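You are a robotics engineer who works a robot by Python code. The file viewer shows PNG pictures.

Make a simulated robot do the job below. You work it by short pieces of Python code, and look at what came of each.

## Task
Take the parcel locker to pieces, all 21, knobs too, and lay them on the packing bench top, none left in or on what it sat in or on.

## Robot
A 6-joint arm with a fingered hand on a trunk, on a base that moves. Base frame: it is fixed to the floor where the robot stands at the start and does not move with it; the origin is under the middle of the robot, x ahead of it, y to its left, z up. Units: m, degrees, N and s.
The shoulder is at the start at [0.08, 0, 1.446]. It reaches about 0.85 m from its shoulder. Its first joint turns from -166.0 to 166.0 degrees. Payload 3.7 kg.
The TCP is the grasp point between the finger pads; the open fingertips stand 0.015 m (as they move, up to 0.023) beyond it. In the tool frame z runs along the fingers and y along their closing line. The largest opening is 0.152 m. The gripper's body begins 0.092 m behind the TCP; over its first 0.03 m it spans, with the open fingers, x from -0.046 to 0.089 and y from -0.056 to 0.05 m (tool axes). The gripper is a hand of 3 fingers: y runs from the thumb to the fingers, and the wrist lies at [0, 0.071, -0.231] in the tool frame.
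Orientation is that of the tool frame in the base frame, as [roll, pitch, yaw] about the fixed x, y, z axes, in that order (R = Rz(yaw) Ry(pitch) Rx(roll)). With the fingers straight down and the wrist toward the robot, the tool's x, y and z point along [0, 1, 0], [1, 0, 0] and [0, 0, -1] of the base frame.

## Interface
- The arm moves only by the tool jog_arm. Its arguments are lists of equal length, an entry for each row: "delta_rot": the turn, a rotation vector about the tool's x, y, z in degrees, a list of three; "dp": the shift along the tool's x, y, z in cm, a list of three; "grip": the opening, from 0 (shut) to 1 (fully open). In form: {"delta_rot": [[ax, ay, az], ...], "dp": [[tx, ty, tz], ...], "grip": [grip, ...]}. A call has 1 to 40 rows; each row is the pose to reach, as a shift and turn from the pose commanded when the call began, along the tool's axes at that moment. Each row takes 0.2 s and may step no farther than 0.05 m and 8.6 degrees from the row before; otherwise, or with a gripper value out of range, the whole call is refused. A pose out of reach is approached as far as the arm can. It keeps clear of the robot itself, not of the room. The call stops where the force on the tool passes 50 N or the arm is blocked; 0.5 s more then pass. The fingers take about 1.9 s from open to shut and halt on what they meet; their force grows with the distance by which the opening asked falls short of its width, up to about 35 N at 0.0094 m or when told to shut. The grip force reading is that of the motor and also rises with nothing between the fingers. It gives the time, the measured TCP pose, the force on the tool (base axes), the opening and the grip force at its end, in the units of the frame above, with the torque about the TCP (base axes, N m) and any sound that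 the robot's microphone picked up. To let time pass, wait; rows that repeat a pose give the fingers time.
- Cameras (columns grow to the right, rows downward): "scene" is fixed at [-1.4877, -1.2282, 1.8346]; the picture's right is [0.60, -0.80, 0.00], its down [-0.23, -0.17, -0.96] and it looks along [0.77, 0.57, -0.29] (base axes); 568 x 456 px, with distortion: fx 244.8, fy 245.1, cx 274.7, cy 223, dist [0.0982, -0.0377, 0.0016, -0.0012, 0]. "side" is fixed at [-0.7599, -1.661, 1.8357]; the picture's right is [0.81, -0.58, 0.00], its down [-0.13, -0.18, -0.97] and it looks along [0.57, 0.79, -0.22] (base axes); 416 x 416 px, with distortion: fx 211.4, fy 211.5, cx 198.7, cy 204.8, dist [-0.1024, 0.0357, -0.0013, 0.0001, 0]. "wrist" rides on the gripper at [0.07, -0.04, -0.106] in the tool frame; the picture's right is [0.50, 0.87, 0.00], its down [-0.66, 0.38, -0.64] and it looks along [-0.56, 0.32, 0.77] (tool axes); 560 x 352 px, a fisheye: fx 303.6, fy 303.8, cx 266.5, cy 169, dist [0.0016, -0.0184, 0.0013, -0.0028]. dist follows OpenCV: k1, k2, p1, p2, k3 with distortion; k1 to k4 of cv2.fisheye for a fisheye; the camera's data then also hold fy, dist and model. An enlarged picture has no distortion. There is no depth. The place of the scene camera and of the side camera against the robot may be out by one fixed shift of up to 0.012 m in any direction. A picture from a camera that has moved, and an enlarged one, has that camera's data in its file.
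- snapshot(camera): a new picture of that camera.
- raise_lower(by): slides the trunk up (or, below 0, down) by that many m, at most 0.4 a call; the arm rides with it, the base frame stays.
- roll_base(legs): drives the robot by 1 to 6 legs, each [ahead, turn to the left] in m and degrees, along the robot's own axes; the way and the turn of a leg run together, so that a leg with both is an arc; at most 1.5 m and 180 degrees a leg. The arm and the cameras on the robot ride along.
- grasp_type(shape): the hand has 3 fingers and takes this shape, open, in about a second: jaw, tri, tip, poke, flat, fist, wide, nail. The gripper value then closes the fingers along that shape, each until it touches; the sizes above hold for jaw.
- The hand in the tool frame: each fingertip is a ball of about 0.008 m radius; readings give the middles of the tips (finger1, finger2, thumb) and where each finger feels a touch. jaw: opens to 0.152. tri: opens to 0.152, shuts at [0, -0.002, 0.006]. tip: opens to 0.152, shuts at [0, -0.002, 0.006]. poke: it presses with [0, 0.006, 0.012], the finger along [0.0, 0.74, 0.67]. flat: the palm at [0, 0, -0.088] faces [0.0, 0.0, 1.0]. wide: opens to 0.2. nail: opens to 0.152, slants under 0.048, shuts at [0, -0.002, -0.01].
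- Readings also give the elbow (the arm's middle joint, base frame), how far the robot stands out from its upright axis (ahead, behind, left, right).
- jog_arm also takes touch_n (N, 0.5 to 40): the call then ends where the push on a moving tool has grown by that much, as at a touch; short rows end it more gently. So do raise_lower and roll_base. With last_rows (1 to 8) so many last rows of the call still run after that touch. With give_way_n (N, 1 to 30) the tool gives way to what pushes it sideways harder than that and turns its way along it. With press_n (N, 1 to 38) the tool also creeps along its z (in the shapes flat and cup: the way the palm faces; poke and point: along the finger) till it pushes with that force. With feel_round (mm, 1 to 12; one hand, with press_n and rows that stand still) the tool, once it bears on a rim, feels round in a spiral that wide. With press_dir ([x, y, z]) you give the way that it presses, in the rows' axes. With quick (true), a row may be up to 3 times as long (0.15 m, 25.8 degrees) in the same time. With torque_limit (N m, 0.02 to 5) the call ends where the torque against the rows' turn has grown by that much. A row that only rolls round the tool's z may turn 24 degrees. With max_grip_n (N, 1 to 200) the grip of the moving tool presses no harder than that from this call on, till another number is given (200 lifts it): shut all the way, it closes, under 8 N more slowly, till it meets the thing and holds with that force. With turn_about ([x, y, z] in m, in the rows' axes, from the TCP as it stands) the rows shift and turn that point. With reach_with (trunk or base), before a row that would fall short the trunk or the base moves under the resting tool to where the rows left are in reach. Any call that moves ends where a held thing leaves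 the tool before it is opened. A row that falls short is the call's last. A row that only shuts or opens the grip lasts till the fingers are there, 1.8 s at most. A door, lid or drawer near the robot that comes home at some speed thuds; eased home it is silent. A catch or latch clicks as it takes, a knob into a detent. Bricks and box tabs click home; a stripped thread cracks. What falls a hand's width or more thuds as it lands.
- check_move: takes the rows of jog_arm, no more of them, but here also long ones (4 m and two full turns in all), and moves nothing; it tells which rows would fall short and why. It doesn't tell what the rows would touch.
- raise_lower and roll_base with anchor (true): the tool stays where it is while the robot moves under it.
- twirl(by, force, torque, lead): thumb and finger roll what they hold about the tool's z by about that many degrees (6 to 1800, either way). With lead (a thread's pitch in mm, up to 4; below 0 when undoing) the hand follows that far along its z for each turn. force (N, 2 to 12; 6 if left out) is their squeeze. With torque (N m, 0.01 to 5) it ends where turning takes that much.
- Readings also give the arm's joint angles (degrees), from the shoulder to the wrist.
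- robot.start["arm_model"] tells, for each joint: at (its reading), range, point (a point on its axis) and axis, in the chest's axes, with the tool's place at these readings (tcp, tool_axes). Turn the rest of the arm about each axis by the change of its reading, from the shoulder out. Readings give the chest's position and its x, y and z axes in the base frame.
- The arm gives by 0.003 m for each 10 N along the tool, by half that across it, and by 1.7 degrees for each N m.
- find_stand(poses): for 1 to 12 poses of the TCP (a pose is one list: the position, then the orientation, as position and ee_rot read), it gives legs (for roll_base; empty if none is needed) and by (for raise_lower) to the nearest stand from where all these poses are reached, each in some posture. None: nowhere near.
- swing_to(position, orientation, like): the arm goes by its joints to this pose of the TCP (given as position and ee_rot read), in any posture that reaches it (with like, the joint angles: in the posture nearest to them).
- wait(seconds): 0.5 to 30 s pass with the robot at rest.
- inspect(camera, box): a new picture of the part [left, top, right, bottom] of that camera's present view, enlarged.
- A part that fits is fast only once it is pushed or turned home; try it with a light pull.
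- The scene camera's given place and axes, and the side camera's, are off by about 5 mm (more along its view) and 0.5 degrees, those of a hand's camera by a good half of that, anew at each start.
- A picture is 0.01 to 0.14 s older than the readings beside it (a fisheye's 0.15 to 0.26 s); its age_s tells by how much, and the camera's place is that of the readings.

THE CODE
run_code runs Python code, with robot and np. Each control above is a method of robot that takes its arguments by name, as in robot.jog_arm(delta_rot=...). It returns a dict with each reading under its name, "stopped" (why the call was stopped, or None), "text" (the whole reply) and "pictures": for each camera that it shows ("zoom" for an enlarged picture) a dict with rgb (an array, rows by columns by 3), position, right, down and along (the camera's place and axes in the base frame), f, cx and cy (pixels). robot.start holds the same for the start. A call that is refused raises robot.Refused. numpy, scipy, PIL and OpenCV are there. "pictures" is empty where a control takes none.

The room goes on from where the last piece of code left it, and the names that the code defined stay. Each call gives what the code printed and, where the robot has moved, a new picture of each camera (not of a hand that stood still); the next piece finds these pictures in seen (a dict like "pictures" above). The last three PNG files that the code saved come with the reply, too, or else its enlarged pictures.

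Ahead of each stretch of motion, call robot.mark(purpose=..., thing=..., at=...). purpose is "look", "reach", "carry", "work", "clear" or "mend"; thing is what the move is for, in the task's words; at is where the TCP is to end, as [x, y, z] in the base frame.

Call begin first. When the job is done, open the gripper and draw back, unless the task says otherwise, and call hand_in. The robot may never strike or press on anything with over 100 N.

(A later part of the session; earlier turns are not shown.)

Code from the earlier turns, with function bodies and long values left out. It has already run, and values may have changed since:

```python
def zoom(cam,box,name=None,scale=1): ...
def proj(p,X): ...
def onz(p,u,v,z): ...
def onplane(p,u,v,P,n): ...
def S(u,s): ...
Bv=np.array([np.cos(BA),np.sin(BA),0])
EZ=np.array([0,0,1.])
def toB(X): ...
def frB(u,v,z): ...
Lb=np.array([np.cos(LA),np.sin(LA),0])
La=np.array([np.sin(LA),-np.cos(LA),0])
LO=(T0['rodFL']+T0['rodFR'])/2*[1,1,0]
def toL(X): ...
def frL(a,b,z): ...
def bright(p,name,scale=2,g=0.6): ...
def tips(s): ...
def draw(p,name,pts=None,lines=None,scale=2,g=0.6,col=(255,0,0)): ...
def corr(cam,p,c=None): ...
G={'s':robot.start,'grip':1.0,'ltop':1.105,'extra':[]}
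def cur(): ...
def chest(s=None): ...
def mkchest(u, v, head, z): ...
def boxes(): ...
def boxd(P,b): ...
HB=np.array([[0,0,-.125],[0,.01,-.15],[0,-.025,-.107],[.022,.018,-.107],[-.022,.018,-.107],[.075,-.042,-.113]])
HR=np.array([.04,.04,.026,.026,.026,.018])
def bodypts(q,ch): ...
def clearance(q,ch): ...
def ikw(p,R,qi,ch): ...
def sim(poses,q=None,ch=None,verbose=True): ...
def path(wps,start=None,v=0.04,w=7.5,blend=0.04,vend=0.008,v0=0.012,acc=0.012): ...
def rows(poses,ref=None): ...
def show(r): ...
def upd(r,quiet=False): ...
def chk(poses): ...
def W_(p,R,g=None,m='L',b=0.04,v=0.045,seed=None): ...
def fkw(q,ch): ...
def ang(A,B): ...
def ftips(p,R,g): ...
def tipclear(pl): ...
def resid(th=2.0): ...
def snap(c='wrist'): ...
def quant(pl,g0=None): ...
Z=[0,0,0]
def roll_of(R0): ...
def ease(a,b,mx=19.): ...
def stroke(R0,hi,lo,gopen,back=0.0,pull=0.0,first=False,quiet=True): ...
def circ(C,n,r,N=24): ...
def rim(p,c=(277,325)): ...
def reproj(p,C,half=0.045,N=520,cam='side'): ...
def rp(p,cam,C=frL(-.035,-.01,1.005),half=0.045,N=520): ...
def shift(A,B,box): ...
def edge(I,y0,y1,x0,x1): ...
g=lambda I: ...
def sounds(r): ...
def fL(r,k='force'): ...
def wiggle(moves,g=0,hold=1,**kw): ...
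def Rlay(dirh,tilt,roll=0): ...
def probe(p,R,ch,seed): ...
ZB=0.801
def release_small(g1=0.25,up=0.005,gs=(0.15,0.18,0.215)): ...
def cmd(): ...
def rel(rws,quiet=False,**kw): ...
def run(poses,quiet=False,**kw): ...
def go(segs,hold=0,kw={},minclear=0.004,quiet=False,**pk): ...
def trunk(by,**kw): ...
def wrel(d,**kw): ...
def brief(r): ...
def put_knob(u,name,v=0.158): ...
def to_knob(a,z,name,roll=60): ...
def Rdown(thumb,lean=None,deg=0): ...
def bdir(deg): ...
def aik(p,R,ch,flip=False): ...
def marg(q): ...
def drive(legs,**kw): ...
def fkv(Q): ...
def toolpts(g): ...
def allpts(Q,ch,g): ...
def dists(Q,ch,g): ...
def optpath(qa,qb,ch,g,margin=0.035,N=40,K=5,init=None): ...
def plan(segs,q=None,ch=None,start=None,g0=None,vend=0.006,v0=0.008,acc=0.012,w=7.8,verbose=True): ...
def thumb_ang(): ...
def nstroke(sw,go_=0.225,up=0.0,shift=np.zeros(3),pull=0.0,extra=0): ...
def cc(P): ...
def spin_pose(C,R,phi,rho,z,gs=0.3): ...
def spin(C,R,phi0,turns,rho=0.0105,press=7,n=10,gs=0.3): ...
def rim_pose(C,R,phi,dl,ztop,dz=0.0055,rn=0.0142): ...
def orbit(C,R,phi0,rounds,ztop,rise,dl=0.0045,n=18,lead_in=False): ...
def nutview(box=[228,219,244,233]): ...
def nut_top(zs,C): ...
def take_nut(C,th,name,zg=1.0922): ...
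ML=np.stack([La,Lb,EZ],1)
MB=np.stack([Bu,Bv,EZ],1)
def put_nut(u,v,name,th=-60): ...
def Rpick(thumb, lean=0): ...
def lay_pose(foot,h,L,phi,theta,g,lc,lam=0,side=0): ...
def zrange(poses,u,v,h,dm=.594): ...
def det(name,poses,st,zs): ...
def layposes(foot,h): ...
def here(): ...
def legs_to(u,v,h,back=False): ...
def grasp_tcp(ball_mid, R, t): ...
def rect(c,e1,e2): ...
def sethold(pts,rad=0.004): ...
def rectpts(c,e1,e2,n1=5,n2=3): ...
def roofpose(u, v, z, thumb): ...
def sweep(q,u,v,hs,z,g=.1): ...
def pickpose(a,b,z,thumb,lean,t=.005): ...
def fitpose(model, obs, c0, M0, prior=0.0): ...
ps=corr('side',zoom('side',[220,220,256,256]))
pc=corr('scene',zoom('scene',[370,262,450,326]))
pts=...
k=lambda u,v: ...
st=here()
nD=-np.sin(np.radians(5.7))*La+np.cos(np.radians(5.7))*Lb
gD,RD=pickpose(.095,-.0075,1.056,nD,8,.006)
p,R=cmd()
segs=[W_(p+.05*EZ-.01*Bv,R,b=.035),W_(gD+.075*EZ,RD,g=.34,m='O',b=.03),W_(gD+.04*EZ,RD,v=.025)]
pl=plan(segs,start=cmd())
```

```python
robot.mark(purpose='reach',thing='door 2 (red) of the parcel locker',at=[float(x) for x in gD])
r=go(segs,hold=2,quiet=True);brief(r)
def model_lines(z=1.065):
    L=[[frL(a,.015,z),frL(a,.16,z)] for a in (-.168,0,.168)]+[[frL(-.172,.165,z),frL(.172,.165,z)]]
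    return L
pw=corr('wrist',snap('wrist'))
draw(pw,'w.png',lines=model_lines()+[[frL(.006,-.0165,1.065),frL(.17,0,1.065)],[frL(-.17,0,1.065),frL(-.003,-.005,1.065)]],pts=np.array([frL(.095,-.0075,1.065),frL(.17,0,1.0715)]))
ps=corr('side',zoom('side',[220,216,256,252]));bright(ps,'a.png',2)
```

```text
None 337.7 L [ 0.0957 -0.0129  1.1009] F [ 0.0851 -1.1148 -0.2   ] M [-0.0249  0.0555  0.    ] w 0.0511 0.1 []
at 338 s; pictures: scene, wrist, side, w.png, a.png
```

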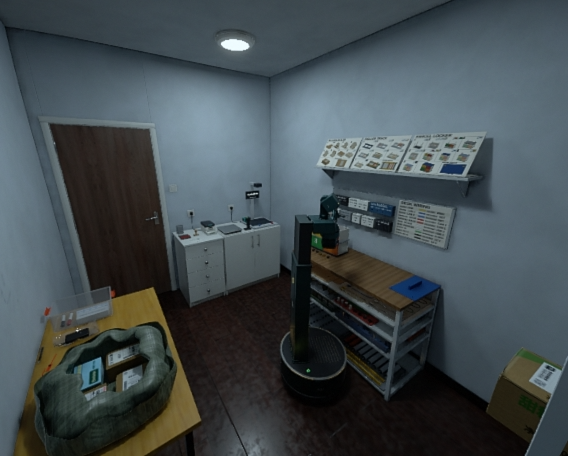

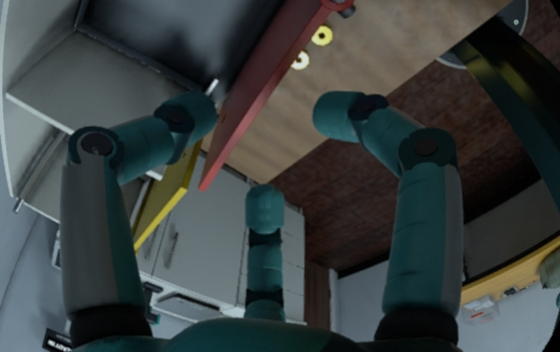

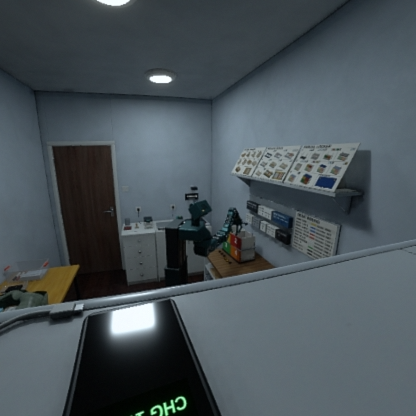

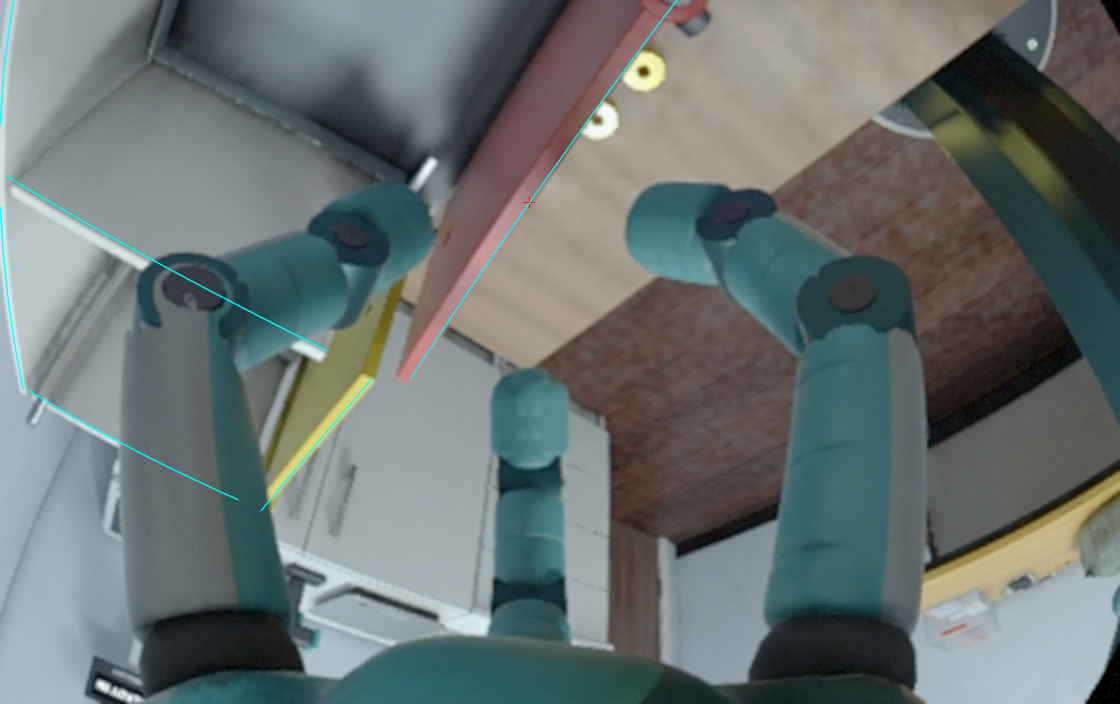

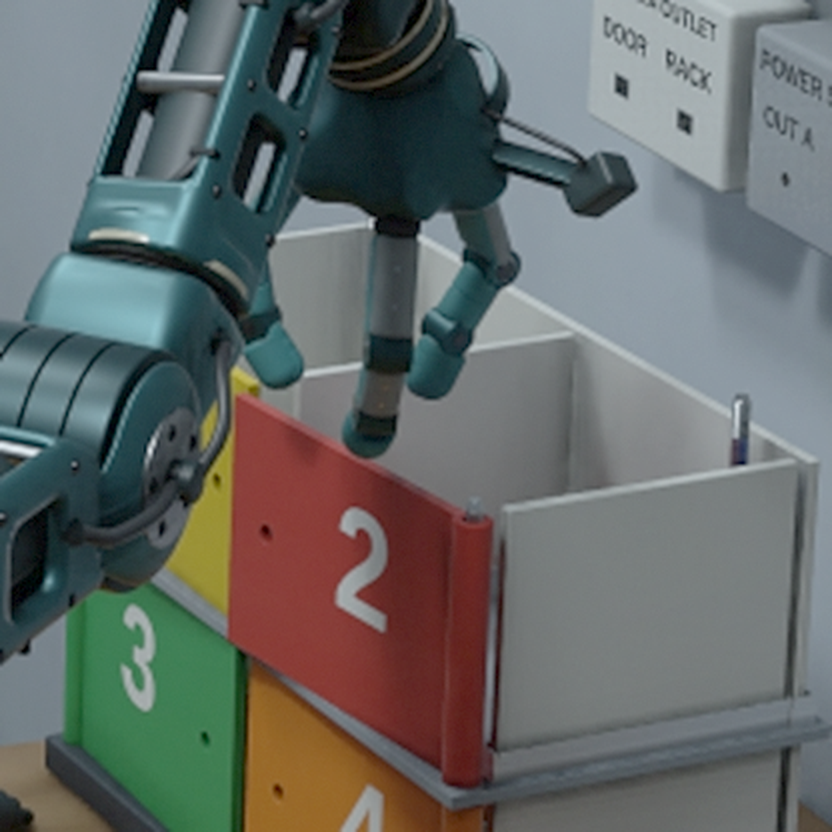

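```python
def wz(p,uv,z,s=2): return toL(onz(p,S(uv[0],s),S(uv[1],s),z))
for n,uv in dict(d2free=(403,380),d2mid=(521,198),d2near=(652,20),mF=(322,356),mB=(12,187),d1free=(368,378),d1h=(271,499),bL=(25,392)).items(): print(n,wz(pw,uv,1.065)[:2],wz(pw,uv,1.062)[:2])
print(wz(pw,(33,422),1.089), toL(cmd()[0]),toL(cur()[0]))
```

```text
d2free [ 0.0038 -0.0148] [-0.0001 -0.016 ]
d2mid [ 0.0946 -0.0051] [ 0.0928 -0.006 ]
d2near [ 0.1529 -0.0001] [ 0.1523 -0.0009]
mF [-0.0045  0.0152] [-0.0085  0.0148]
mB [-0.0041  0.1572] [-0.0081  0.1599]
d1free [-0.0043 -0.0038] [-0.0083 -0.0047]
d1h [-0.1469 -0.0012] [-0.1541 -0.002 ]
bL [-0.1735  0.1634] [-0.1813  0.1662]
[-0.1441  0.1395  1.089 ] [ 0.0962 -0.0111  1.1019] [ 0.0957 -0.0129  1.1009]
at 338 s; pictures: none, as the robot has not moved
```

```python
gD2=gD+.0025*Lb+.001*EZ
r=go([W_(gD2,RD,g=.3,v=.02)],quiet=True,kw=dict(touch_n=4));brief(r)
if r['stopped'] is None:
    r=rel([(Z,Z,0.03),(Z,Z,0.03),(Z,Z,0.03)],quiet=True,max_grip_n=200);brief(r);print(r['fingertips'],r['touch'])
pw=corr('wrist',snap('wrist'));bright(pw,'w.png')
ps=corr('side',zoom('side',[220,216,256,252]));bright(ps,'a.png',2)
```

```text
None 339.8 L [ 0.0937 -0.0075  1.0613] F [-0.1474  0.1681  0.3   ] M [-0.029  -0.0076  0.    ] w 0.0451 0.1 []
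None 341.7 L [ 0.0938 -0.0074  1.061 ] F [-0.1636 -0.5597  0.1   ] M [-0.0249  0.0555 -0.04  ] w 0.0123 29.6 []
[[0.0059, 0.0031, 0.0034], [-0.0054, 0.0033, 0.0029], [0.0002, -0.014, 0.0049]] [[0.0042, 0.0008, 0.0051], [-0.0041, 0.0001, 0.0048], [-0.0004, -0.0087, 0.0052]]
at 342 s; pictures: scene, wrist, side, w.png, a.png
```

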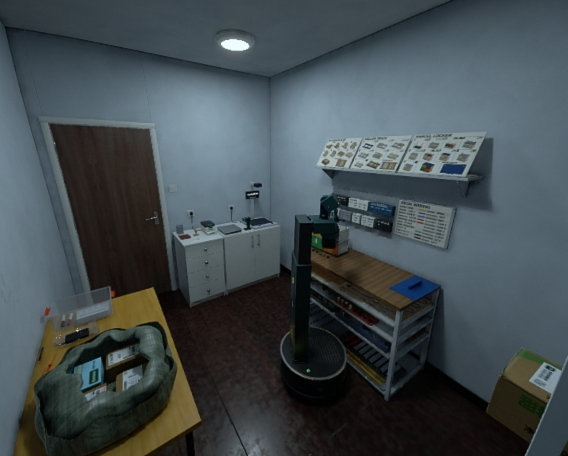

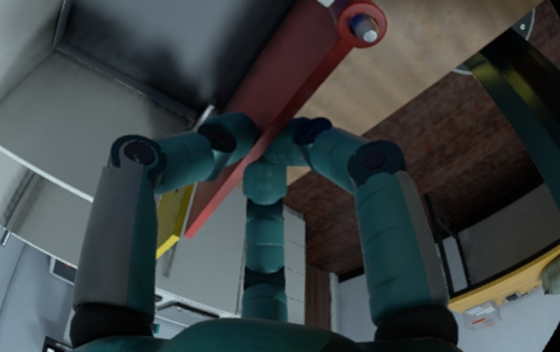

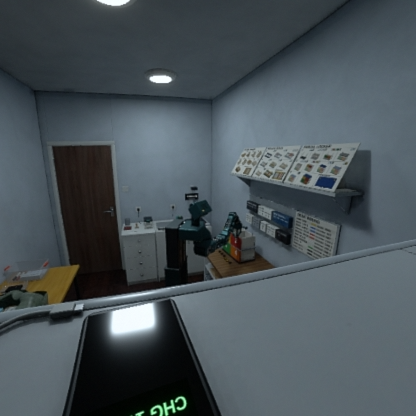

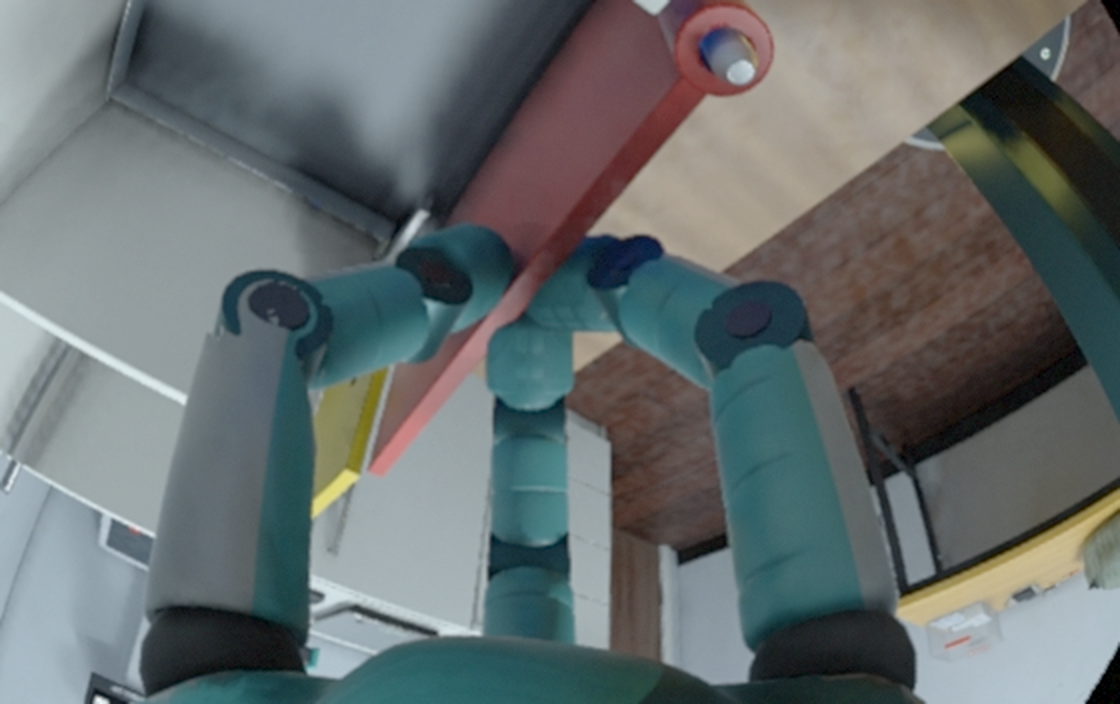

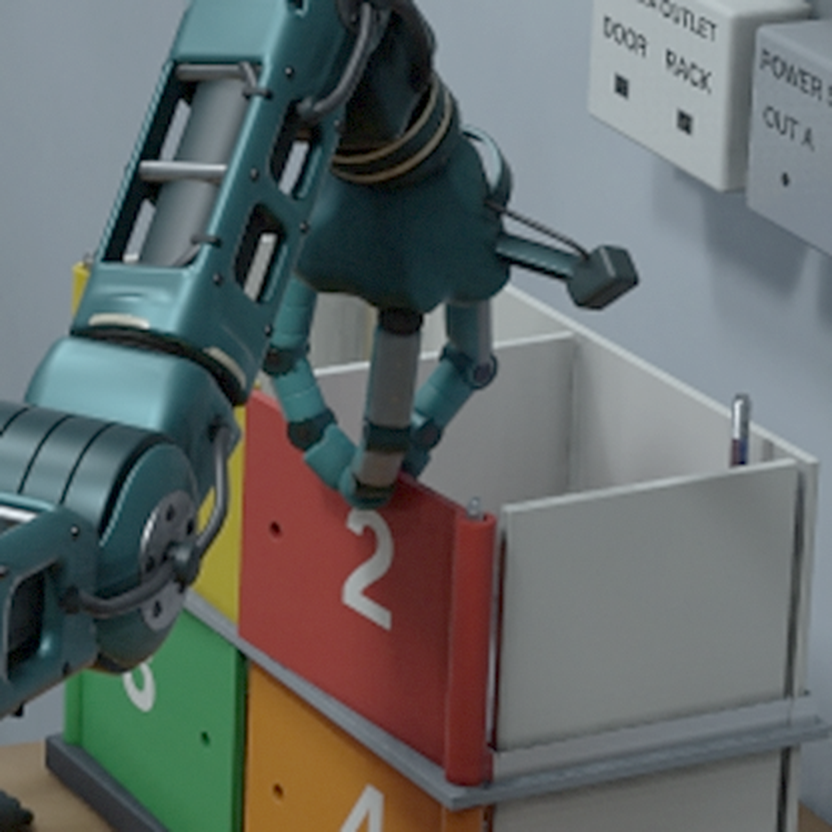

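```python
robot.mark(purpose='carry',thing='door 2 (red) of the parcel locker',at=[float(x) for x in cmd()[0]+.133*EZ])
P0,R0=cur()
def holdplate(top_mid,ew,w1,w2,h=.118,rad=.004):
    sethold([top_mid+a*ew-z*EZ for a in np.linspace(-w1,w2,5) for z in np.linspace(0,h,3)],rad)
    p,R=cur();G['plate']=dict(top=R.T@(top_mid-p),ew=R.T@ew,dn=R.T@(-EZ),w1=w1,w2=w2,h=h)
tm=P0+R0@np.array([0,-.0045,0]);tm[2]=1.065
holdplate(tm,np.cross(nD,EZ),.089,.083)
r=wrel([z*EZ for z in (.003,.01,.025,.045,.065,.085,.105,.122,.133,.133)],quiet=True,touch_n=6);brief(r);print(r['fingertips'],r['touch'])
pw=corr('wrist',snap('wrist'));bright(pw,'w.png')
ps=corr('side',zoom('side',[218,208,258,248]));P_,R_=cur();draw(ps,'a.png',pts=P_+G['held'][0]@R_.T)
```

```text
None 347.8 L [ 0.0927 -0.0065  1.1959] F [-0.3778 -0.9259 -0.7   ] M [ 0.0147 -0.0168 -0.02  ] w 0.0124 30.2 []
[[0.0059, 0.0031, 0.0034], [-0.0054, 0.0033, 0.0029], [0.0002, -0.014, 0.0049]] [[0.0043, -0.0001, 0.0053], [-0.0036, 0.0006, 0.0036], [0.0001, -0.0079, 0.0056]]
at 348 s; pictures: scene, wrist, side, w.png, a.png
```

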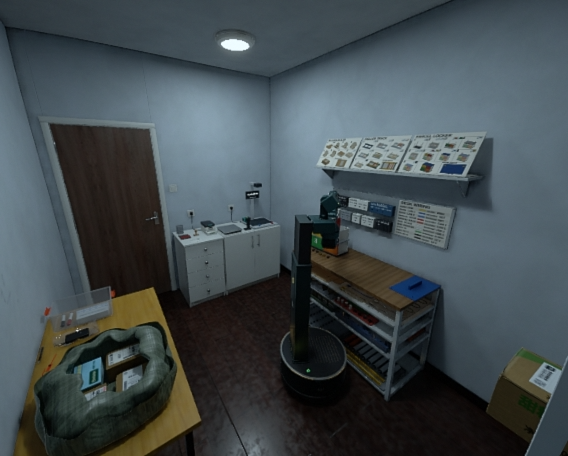

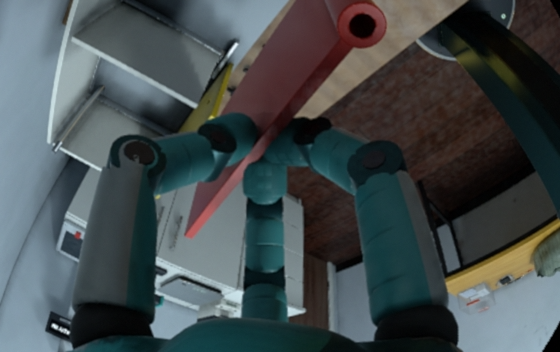

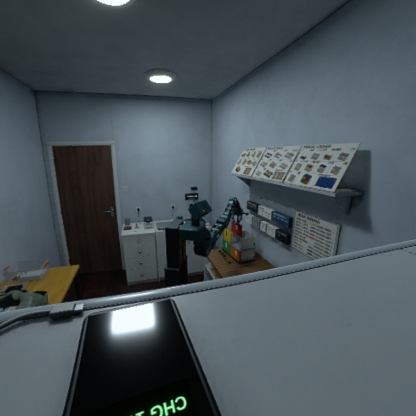

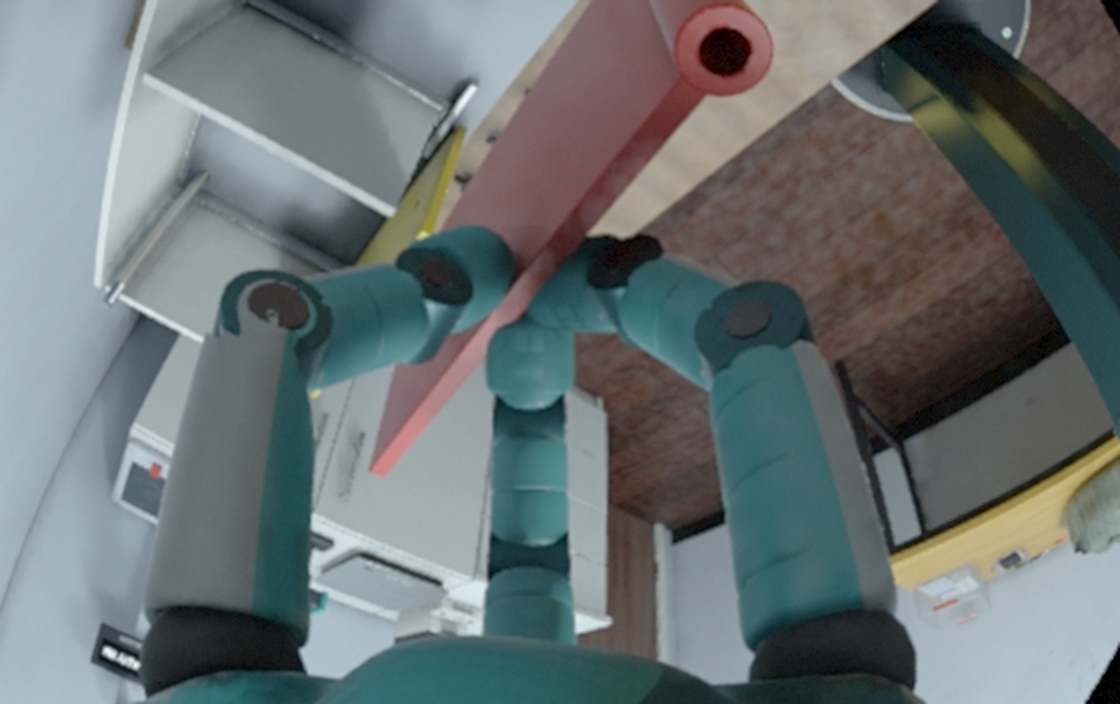

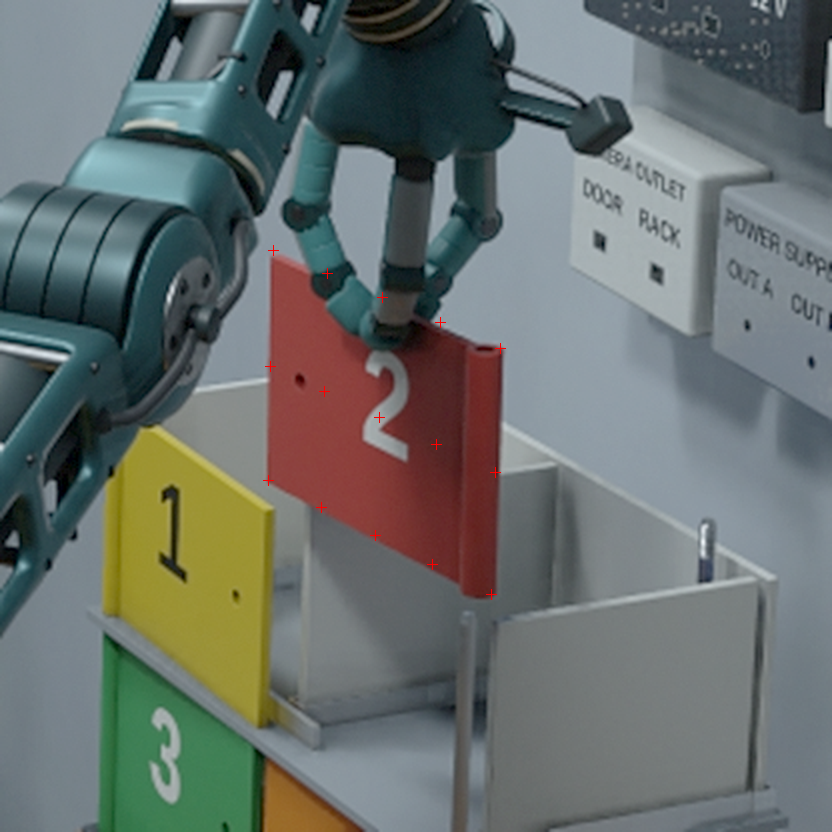

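```python
G['extra']=[e for e in G['extra'] if e[0]!='door2']+[('rodFR',LO,ML,[.166,-.004,.8],[.174,.004,1.072]),('rodFL',LO,ML,[-.174,-.004,.8],[-.166,.004,1.072])]
foot=frB(.673,.512,ZB);lam=8;lc0=.1085
pT,RT=lay_pose(foot,Bv,.116,42,42,.079,lc0,lam)
p,R=cmd()
segs=[W_(p+.03*La+.008*EZ-.015*Lb,R,b=.02),W_(pT+.05*EZ-.015*Bv,RT,m='O',b=.03),W_(pT+.012*EZ,RT,v=.025)]
pl=plan(segs,start=cmd())
for x,q in zip(pl[::2],G['QR'][::2]): print(toB(x[0]).round(3),'z',(x[1][:,2]@MB).round(2),'thumb',(-x[1][:,1]@MB).round(2),q.round())
```

```text
{'n': 32, 'err': 0.0261, 'margin': array([ 93.,  26.,  35., 132.,   0.,  17.]), 'clear': (0.063, 'upper/bench', 24), 'free': (0.019, 'held/wall', 28), 'minq5': 97, 'qend': array([ -37.,   55.,   62.,   -8., -110.,   11.])}
[0.313 0.232 1.197] z [-0.14 -0.03 -0.99] thumb [-0.19  0.98 -0.  ] [ -71.   98.   37.  -14.  -97. -152.]
[0.346 0.227 1.208] z [-0.15 -0.02 -0.99] thumb [-0.15  0.99  0.01] [ -69.   94.   51.  -15. -106. -155.]
[0.388 0.262 1.228] z [-0.21  0.05 -0.98] thumb [0.11 0.99 0.03] [ -64.   96.   52.  -20. -107. -147.]
[0.419 0.291 1.229] z [-0.27  0.12 -0.95] thumb [0.36 0.93 0.02] [ -60.   95.   54.  -24. -108. -137.]
[0.443 0.318 1.216] z [-0.33  0.21 -0.92] thumb [ 0.58  0.81 -0.02] [ -58.   92.   57.  -28. -109. -126.]
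[0.465 0.346 1.178] z [-0.35  0.32 -0.88] thumb [ 0.76  0.64 -0.07] [ -55.   85.   62.  -32. -110. -114.]
[0.484 0.359 1.092] z [-0.4   0.34 -0.85] thumb [ 0.82  0.54 -0.17] [ -52.   72.   72.  -28. -110. -105.]
[0.497 0.36  1.018] z [-0.51  0.37 -0.77] thumb [ 0.84  0.41 -0.36] [ -48.   60.   80.  -20. -110.  -91.]
[0.505 0.36  0.979] z [-0.57  0.46 -0.68] thumb [ 0.82  0.24 -0.53] [ -46.   52.   86.  -14. -110.  -75.]
[0.514 0.36  0.953] z [-0.57  0.57 -0.59] thumb [ 0.75  0.06 -0.66] [ -45.   46.   91.  -10. -110.  -59.]
[0.526 0.361 0.935] z [-0.51  0.68 -0.53] thumb [ 0.63 -0.12 -0.77] [ -44.   42.   94.   -8. -110.  -43.]
[0.542 0.363 0.919] z [-0.41  0.77 -0.49] thumb [ 0.48 -0.27 -0.83] [ -44.   39.   95.   -6. -110.  -27.]
[0.564 0.368 0.907] z [-0.26  0.84 -0.48] thumb [ 0.3  -0.4  -0.86] [ -44.   37.   95.   -6. -110.  -12.]
[0.595 0.381 0.902] z [-0.08  0.86 -0.51] thumb [ 0.12 -0.5  -0.86] [ -43.   39.   91.   -6. -111.    3.]
[0.651 0.419 0.927] z [ 0.1   0.8  -0.59] thumb [ 0.01 -0.59 -0.81] [ -39.   51.   76.   -8. -114.   10.]
[0.672 0.427 0.905] z [ 0.14  0.74 -0.66] thumb [-0.   -0.67 -0.74] [ -37.   55.   65.   -8. -113.   11.]
at 348 s; pictures: none, as the robot has not moved
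```

```python
pT,RT=lay_pose(foot,Bv,.116,46,46,.079,lc0,lam)
sg=W_(pT+.03*EZ-.008*Bv,RT,m='O',b=.02)
segs=[W_(p+.03*La+.008*EZ-.015*Lb,R,b=.02),sg,W_(pT+.010*EZ,RT,v=.025)]
pl=plan(segs,start=cmd())
for x,q in zip(pl[::2],G['QR'][::2]): print(toB(x[0]).round(3),'z',(x[1][:,2]@MB).round(2),'thumb',(-x[1][:,1]@MB).round(2),q.round())
def heldclear(k0=0):
    D=dists(G['QR'],chest(),0.1)[0];return [(b[0],round(float(D[k0:,22:,k].min()),3),int(D[k0:,22:,k].min(1).argmin())+k0) for k,b in enumerate(boxes()) if D[k0:,22:,k].min()<.06]
print(heldclear(3))
```

```text
{'n': 32, 'err': 0.0009, 'margin': array([ 93.,  26.,  16., 123.,   0.,  17.]), 'clear': (0.078, 'hand/wallbox', 20), 'free': (0.019, 'held/rodFR', 2), 'minq5': 97, 'qend': array([ -37.,   60.,   53.,   -7., -110.,   11.])}
[0.312 0.232 1.197] z [-0.14 -0.03 -0.99] thumb [-0.19  0.98 -0.  ] [ -71.   98.   37.  -14.  -97. -152.]
[0.343 0.224 1.207] z [-0.14 -0.02 -0.99] thumb [-0.15  0.99 -0.  ] [ -69.   94.   51.  -15. -106. -155.]
[0.378 0.245 1.225] z [-0.18  0.02 -0.98] thumb [ 0.11  0.99 -0.  ] [ -66.   96.   50.  -21. -109. -146.]
[0.412 0.27  1.23 ] z [-0.19  0.08 -0.98] thumb [0.37 0.93 0.  ] [ -64.   98.   48.  -28. -110. -138.]
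[0.442 0.298 1.222] z [-0.18  0.15 -0.97] thumb [0.6  0.8  0.01] [ -61.   98.   44.  -35. -110. -128.]
[0.463 0.325 1.197] z [-0.17  0.21 -0.96] thumb [ 0.79  0.61 -0.  ] [ -59.   97.   40.  -40. -110. -115.]
[0.475 0.347 1.134] z [-0.19  0.21 -0.96] thumb [ 0.91  0.4  -0.09] [ -57.   93.   33.  -39. -110.  -99.]
[0.486 0.359 1.062] z [-0.27  0.17 -0.95] thumb [ 0.95  0.18 -0.24] [ -53.   90.   27.  -30. -110.  -83.]
[0.492 0.369 1.019] z [-0.32  0.21 -0.92] thumb [ 0.94 -0.06 -0.34] [ -50.   87.   23.  -24. -110.  -67.]
[0.498 0.38  0.993] z [-0.32  0.29 -0.9 ] thumb [ 0.87 -0.29 -0.41] [ -49.   86.   20.  -19. -109.  -51.]
[0.506 0.391 0.976] z [-0.28  0.39 -0.88] thumb [ 0.74 -0.5  -0.45] [ -48.   85.   18.  -15. -109.  -35.]
[0.518 0.401 0.964] z [-0.19  0.47 -0.86] thumb [ 0.57 -0.66 -0.48] [ -48.   84.   18.  -12. -110.  -19.]
[0.536 0.408 0.954] z [-0.07  0.53 -0.85] thumb [ 0.37 -0.77 -0.51] [ -48.   82.   20.   -9. -110.   -4.]
[0.566 0.417 0.943] z [ 0.06  0.57 -0.82] thumb [ 0.15 -0.81 -0.56] [ -46.   78.   26.   -7. -111.   10.]
[0.63  0.431 0.926] z [ 0.14  0.64 -0.76] thumb [ 0.   -0.76 -0.65] [ -41.   67.   45.   -7. -114.   15.]
[0.672 0.433 0.908] z [ 0.14  0.69 -0.71] thumb [-0.   -0.72 -0.69] [ -37.   60.   56.   -7. -113.   11.]
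[('bench', 0.007, 31), ('wall', 0.018, 31), ('wallbox', 0.034, 14), ('locker', 0.031, 3), ('rodR', 0.036, 9), ('rodFR', 0.029, 3)]
at 348 s; pictures: none, as the robot has not moved
```

```python
pT,RT=lay_pose(foot,Bv,.116,47,47,.079,lc0,lam)
sg=W_(pT+.028*EZ-.008*Bv,RT,m='O',b=.02);sg['mg']=.07
segs=[W_(p+.03*La+.008*EZ-.015*Lb,R,b=.02),sg,W_(pT+.010*EZ,RT,v=.025)]
pl=plan(segs,start=cmd())
for x,q in zip(pl[::2],G['QR'][::2]): print(toB(x[0]).round(3),'z',(x[1][:,2]@MB).round(2),'thumb',(-x[1][:,1]@MB).round(2),q.round())
print(heldclear(5))
```

```text
{'n': 34, 'err': 0.0, 'margin': array([ 93.,  18.,   4., 122.,   1.,  18.]), 'clear': (0.069, 'fore/wallbox', 28), 'free': (0.021, 'held/rodFR', 2), 'minq5': 97, 'qend': array([ -37.,   62.,   50.,   -7., -110.,   11.])}
[0.312 0.232 1.197] z [-0.14 -0.03 -0.99] thumb [-0.19  0.98 -0.  ] [ -71.   98.   37.  -14.  -97. -152.]
[0.341 0.223 1.209] z [-0.15 -0.03 -0.99] thumb [-0.15  0.99 -0.  ] [ -69.   95.   51.  -14. -106. -154.]
[0.362 0.237 1.246] z [-0.26 -0.   -0.97] thumb [ 0.09  1.   -0.03] [ -66.  100.   47.  -17. -108. -143.]
[0.399 0.262 1.264] z [-0.27  0.07 -0.96] thumb [ 0.34  0.94 -0.03] [ -63.  103.   43.  -24. -109. -135.]
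[0.444 0.286 1.259] z [-0.19  0.14 -0.97] thumb [0.58 0.82 0.  ] [ -61.  104.   38.  -34. -110. -129.]
[0.481 0.305 1.235] z [-0.1   0.15 -0.98] thumb [0.77 0.64 0.02] [ -59.  105.   29.  -42. -110. -119.]
[0.506 0.316 1.171] z [-0.12  0.05 -0.99] thumb [ 0.89  0.45 -0.09] [ -55.  105.   15.  -38. -110. -105.]
[0.529 0.324 1.086] z [-0.23 -0.07 -0.97] thumb [ 0.92  0.3  -0.25] [ -49.   98.   13.  -28. -110.  -98.]
[0.536 0.338 1.033] z [-0.33 -0.03 -0.94] thumb [ 0.94  0.06 -0.33] [ -46.   93.   13.  -21. -110.  -84.]
[0.536 0.352 1.011] z [-0.36  0.08 -0.93] thumb [ 0.91 -0.18 -0.37] [ -45.   92.   11.  -17. -110.  -68.]
[0.538 0.365 0.998] z [-0.34  0.19 -0.92] thumb [ 0.83 -0.4  -0.39] [ -45.   92.    8.  -14. -110.  -52.]
[0.544 0.376 0.989] z [-0.27  0.3  -0.91] thumb [ 0.7  -0.59 -0.4 ] [ -44.   92.    7.  -12. -110.  -35.]
[0.557 0.386 0.981] z [-0.17  0.39 -0.91] thumb [ 0.52 -0.74 -0.42] [ -44.   91.    6.   -9. -111.  -19.]
[0.575 0.397 0.972] z [-0.05  0.45 -0.89] thumb [ 0.32 -0.84 -0.44] [ -44.   89.    9.   -7. -111.   -4.]
[0.606 0.416 0.954] z [ 0.08  0.52 -0.85] thumb [ 0.1  -0.85 -0.51] [ -42.   82.   21.   -5. -112.    9.]
[0.647 0.432 0.929] z [ 0.13  0.62 -0.78] thumb [ 0.01 -0.78 -0.62] [ -39.   69.   42.   -6. -114.   12.]
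[0.672 0.434 0.908] z [ 0.14  0.68 -0.72] thumb [ 0.   -0.73 -0.68] [ -37.   61.   53.   -7. -112.   11.]
[('bench', 0.007, 33), ('wall', 0.018, 33)]
at 348 s; pictures: none, as the robot has not moved
```

```python
sg['mg']=.042
pl=plan(segs,start=cmd());print(heldclear(5),G['QR'][:,2].min())
assert G['QR'][:,2].min()>12
robot.mark(purpose='carry',thing='door 2 (red) of the parcel locker',at=[float(x) for x in pT])
r=go(segs,hold=1,quiet=True);brief(r);print(r['fingertips'],r['touch'])
def lookplate(boxc=None,boxs=None):
    P_,R_=cur();H=P_+G['held'][0]@R_.T if G['held'] is not None else None
    c=P_+0.03*R_[:,2];out={}
    for cam,w,h,nm in (('scene',50,40,'b.png'),('side',44,44,'a.png')):
        p0=corr(cam,seen[cam]) if False else corr(cam,robot.start['pictures'][cam])
        u,v=proj(p0,np.array([c]))[0];pz=corr(cam,zoom(cam,[int(u-w/2),int(v-h/2),int(u-w/2)+w,int(v-h/2)+h]));draw(pz,nm,pts=H);out[cam]=pz
    out['wrist']=corr('wrist',snap('wrist'));draw(out['wrist'],'w.png',pts=H);return out
o=lookplate()
```

```text
{'n': 33, 'err': 0.0, 'margin': array([ 93.,  22.,  15., 114.,   1.,  17.]), 'clear': (0.071, 'hand/locker', 16), 'free': (0.024, 'held/rodFR', 2), 'minq5': 97, 'qend': array([ -37.,   62.,   50.,   -7., -110.,   11.])}
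[('bench', 0.007, 32), ('wall', 0.018, 32), ('wallbox', 0.04, 13), ('locker', 0.038, 12), ('rodR', 0.04, 9), ('rodFR', 0.054, 5)] 17.136509191334113
Traceback (most recent call last):
  File "code106", line 6, in <module>
    r=go(segs,hold=1,quiet=True);brief(r);print(r['fingertips'],r['touch'])
  File "code41", line 20, in go
    if not t.startswith('every'): raise Exception(t)
                                  ^^^^^^^^^^^^^^^^^^
Exception: would fall short: row 28 (row 28: joint 6 at its end (1 is at the shoulder); short by 0.013 m and 182.0 degrees; another posture of the arm reaches the last pose; with reach_with the robot looks for a place from which the rows are in reach)
fingertips at the last pose, as now bent (base frame): [[0.737, -0.719, 0.898], [0.732, -0.73, 0.899], [0.724, -0.721, 0.886]]
at 348 s; pictures: scene, wrist, side
```

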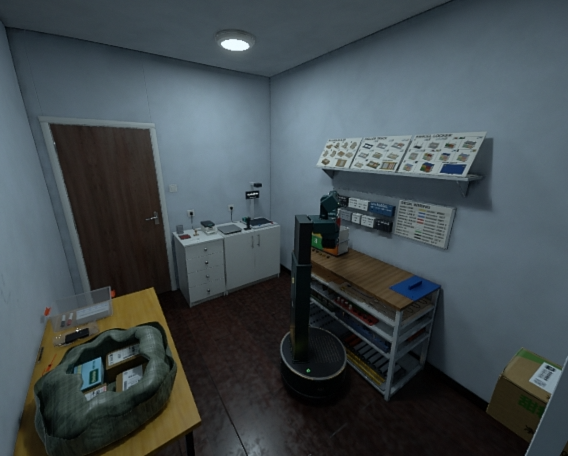

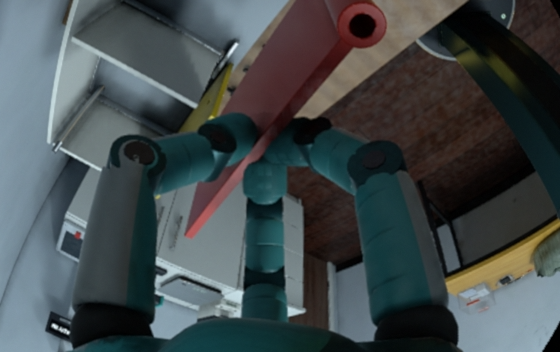

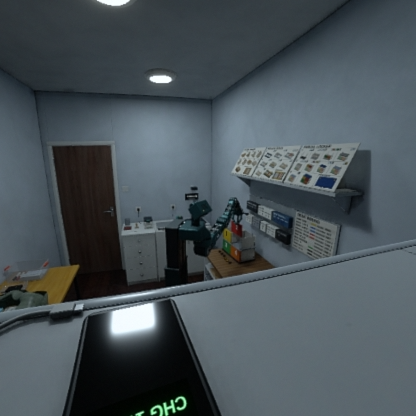

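```python
_rows0=rows
def rows(poses,start=None):
    d=_rows0(poses,start);prev=np.zeros(3);out=[]
    for x in d['delta_rot']:
        x=np.array(x,float);n=np.linalg.norm(x)
        if n>90:
            y=x*(n-360)/n
            if np.linalg.norm(y-prev)<np.linalg.norm(x-prev): x=y
        out.append([float(a) for a in x]);prev=x
    d['delta_rot']=out;return d
d=rows(pl,cmd());print(np.array(d['delta_rot'])[-8:],np.linalg.norm(np.diff(d['delta_rot'],axis=0),axis=1).round(1))
print(robot.check_move(**d)['text'])
```

```text
[[ 15.8701 -42.1673 160.4377]
 [ 19.1459 -45.3789 167.0005]
 [ 23.0467 -49.6882 172.9113]
 [ 27.0307 -56.4321 176.6039]
 [ 29.1601 -62.6587 176.3969]
 [ 30.3727 -67.0989 175.0507]
 [ 31.0899 -69.591  174.0674]
 [ 31.0923 -69.6026 174.0633]] [0.  2.  7.7 7.7 7.7 7.7 7.7 7.7 7.7 7.7 7.7 7.7 6.1 5.  6.6 8.  8.  7.9 7.9 7.8 7.8 7.8 7.8 7.8 7.9 8.  8.3 8.7 6.6 4.8 2.8 0. ]
every row is in reach
fingertips at the last pose, as now bent (base frame): [[0.737, -0.719, 0.898], [0.732, -0.73, 0.899], [0.724, -0.721, 0.886]]
at 348 s; pictures: scene, wrist, side
```

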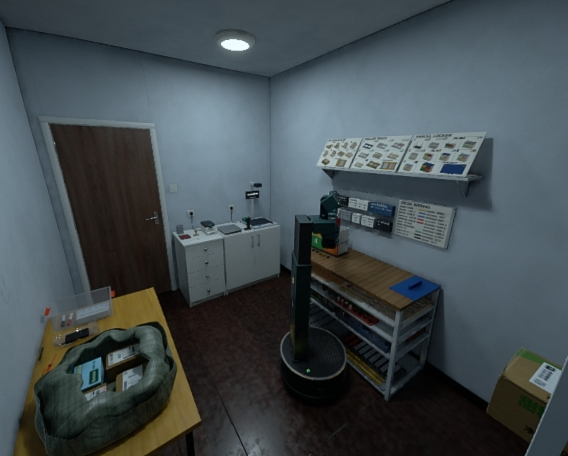

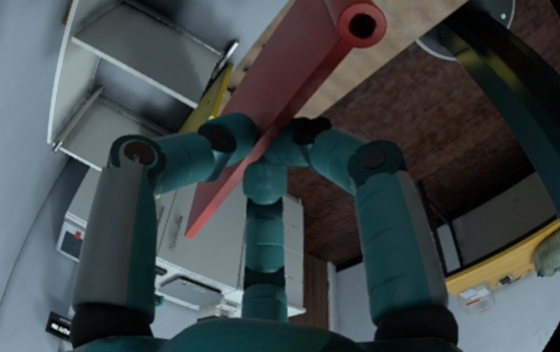

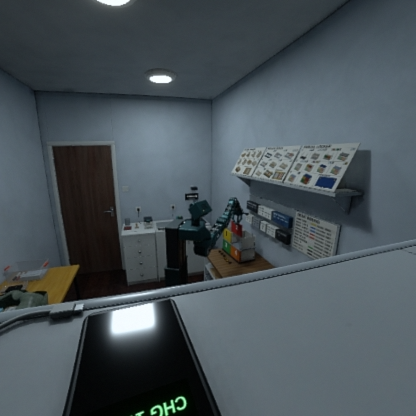

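```python
r=go(segs,hold=1,quiet=True,w=7.5);brief(r);print(r['fingertips'],r['touch'])
def lookplate(pts=None):
    P_,R_=cur();H=P_+G['held'][0]@R_.T if G['held'] is not None else pts
    c=P_+0.03*R_[:,2];out={}
    for cam,w,h,nm in (('scene',50,40,'b.png'),('side',44,44,'a.png')):
        p0=corr(cam,robot.start['pictures'][cam])
        u,v=proj(p0,np.array([c]))[0];pz=corr(cam,zoom(cam,[int(u-w/2),int(v-h/2),int(u-w/2)+w,int(v-h/2)+h]));draw(pz,nm,pts=H);out[cam]=pz
    out['wrist']=corr('wrist',snap('wrist'));draw(out['wrist'],'w.png',pts=H);return out
o=lookplate()
```

```text
None 355.1 L [0.4759 0.1646 0.8974] F [ 1.2323  0.426  -1.5   ] M [-0.0316  0.0021  0.    ] w 0.0123 28.6 []
[[0.0047, 0.0032, 0.0024], [-0.0039, 0.0034, 0.0031], [0.0002, -0.014, 0.0049]] [None, None, [-0.0005, -0.008, 0.0048]]
at 355 s; pictures: scene, wrist, side, b.png, a.png, w.png
```

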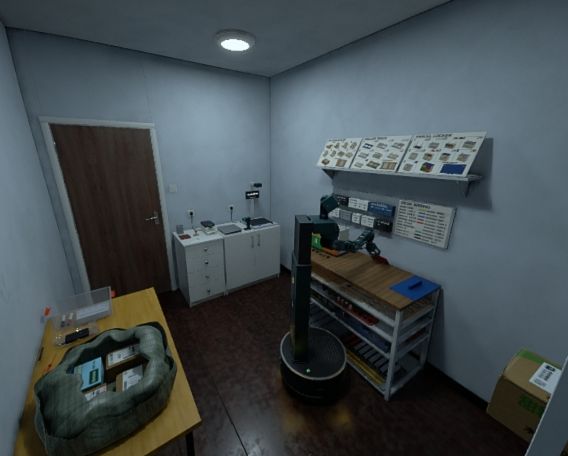

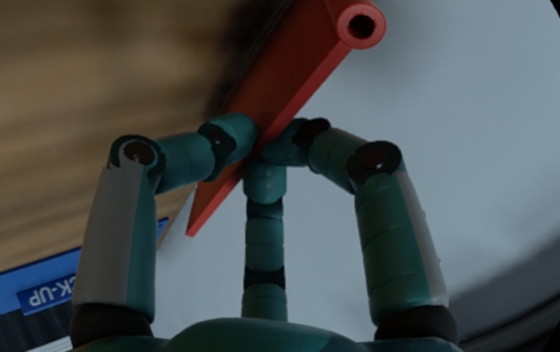

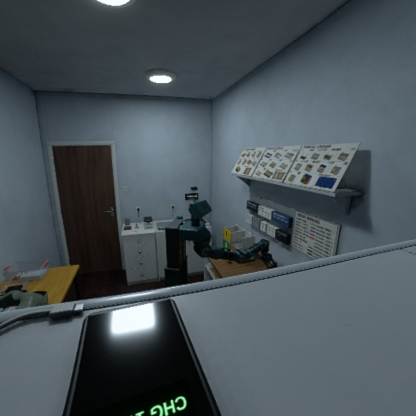

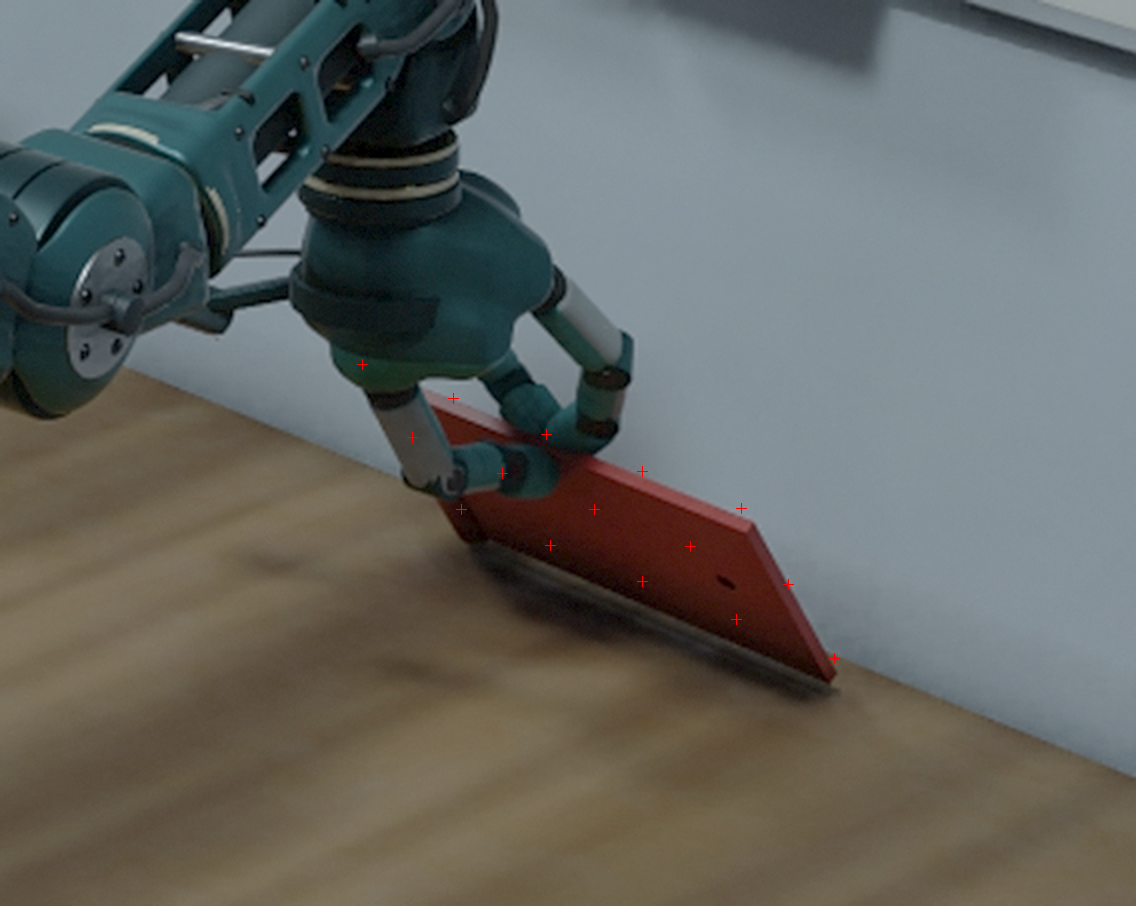

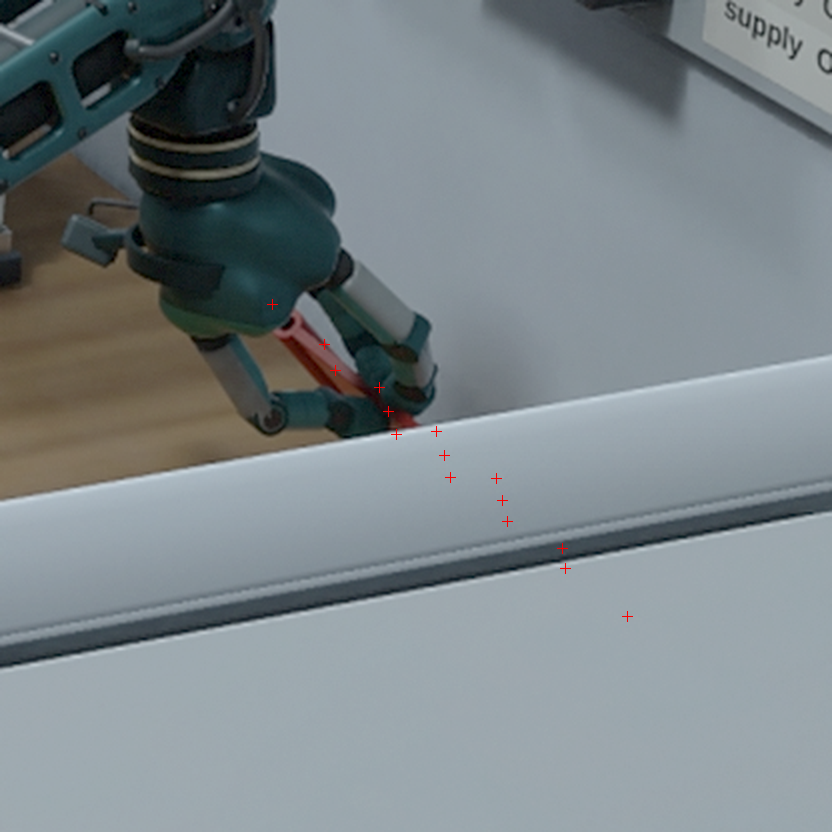

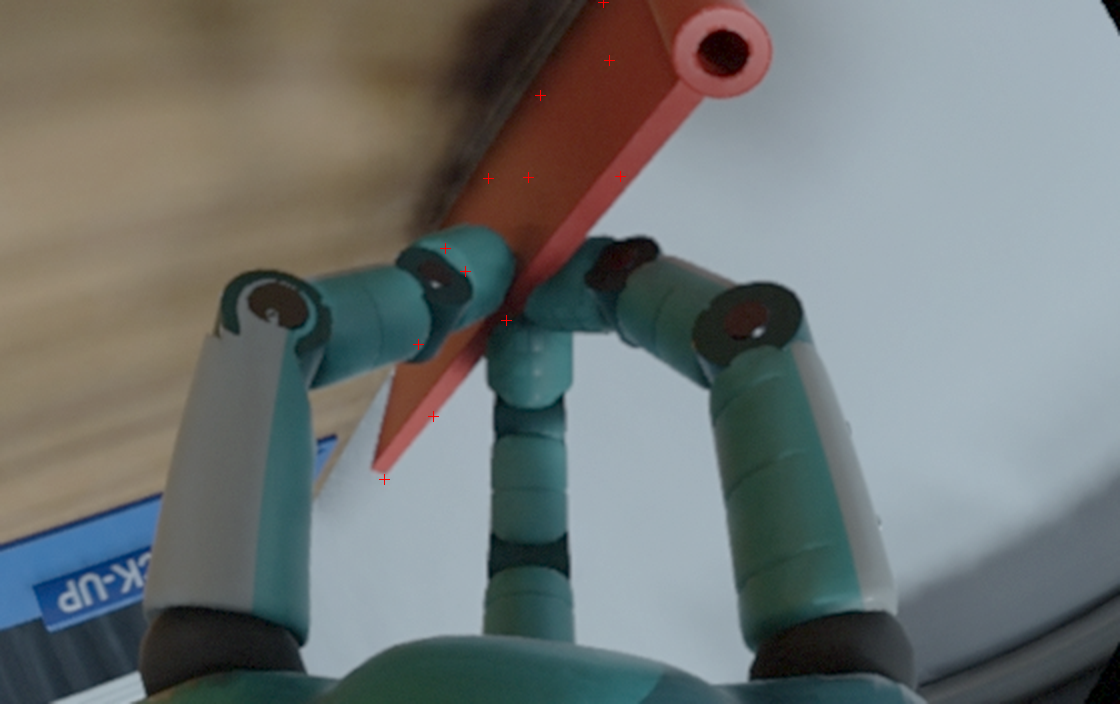

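```python
def intool(pw,uv,y=-.0045):
    P_,R_=cur();X=onplane(pw,S(uv[0],2),S(uv[1],2),P_+y*R_[:,1],R_[:,1]);return R_.T@(X-P_)
A_=intool(o['wrist'],(723,51));B_=intool(o['wrist'],(379,469));print(A_,B_,np.linalg.norm(A_-B_),A_+(B_-A_)*A_[0]/(A_[0]-B_[0]))
pc=o['scene']
print(toB(onz(pc,S(832,2),S(681,2),ZB+.003)),toB(onz(pc,S(832,2),S(681,2),ZB+.006)),toB(onz(pc,S(836,2),S(692,2),ZB)),toB(cur()[0]),toB(cmd()[0]))
print(toB(onz(pc,S(1000,2),S(722,2),ZB)))
```

```text
[ 0.0677 -0.0045 -0.0132] [-0.0977 -0.0045  0.018 ] 0.16824247880196122 [ 0.     -0.0045 -0.0004]
[0.7635 0.5094 0.804 ] [0.7668 0.5036 0.807 ] [0.7668 0.5076 0.801 ] [0.671  0.4394 0.8974] [0.6722 0.4383 0.8988]
[0.818  0.5377 0.801 ]
at 355 s; pictures: none, as the robot has not moved
```

```python
def arcrows(foot,h,lc0,lam,phi0=47,th1=44,phi1=10,dl=.004):
    out=[]
    for t,g,gc in ((0,.079,None),(.05,.079,None),(.14,.14,.22),(.28,.2,.22),(.44,.22,.22),(.6,.22,.22),(.75,.22,.22),(.88,.22,.22),(.96,.22,.22),(1,.22,.22)):
        p,R=lay_pose(foot,h,0,phi0+t*(phi1-phi0),phi0+t*(th1-phi0),g,lc0+dl*t,lam);out.append((p,R,G['grip'] if gc is None else gc))
    return out
foot=frB(.673,.512,ZB)
ar=arcrows(foot,Bv,.110,lam)
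print([toB(x[0]) for x in ar[::3]]);print(robot.check_move(**rows(ar,cmd()))['text'])
r=run(ar+[ar[-1]],quiet=True);brief(r);print(r['fingertips'],r['touch'],toB(tips(r)[2]))
G['held']=None
o=lookplate()
```

```text
[array([0.6722, 0.4373, 0.8899]), array([0.6722, 0.4307, 0.8813]), array([0.6722, 0.4159, 0.8524]), array([0.6722, 0.4112, 0.8348])]
every row is in reach
fingertips at the last pose, as now bent (base frame): [[0.711, -0.711, 0.834], [0.707, -0.72, 0.835], [0.699, -0.712, 0.822]]
None 357.7 L [0.4732 0.1363 0.8335] F [ 0.0876  0.8499 -0.1   ] M [ 0.0173 -0.0265  0.01  ] w 0.0347 0.0 []
[[0.0204, 0.0119, 0.006], [-0.0206, 0.0119, 0.0059], [-0.0004, -0.0271, 0.0056]] [None, None, [-0.0011, -0.0202, 0.0025]] [0.6721 0.3961 0.8102]
at 358 s; pictures: scene, wrist, side, b.png, a.png, w.png
```

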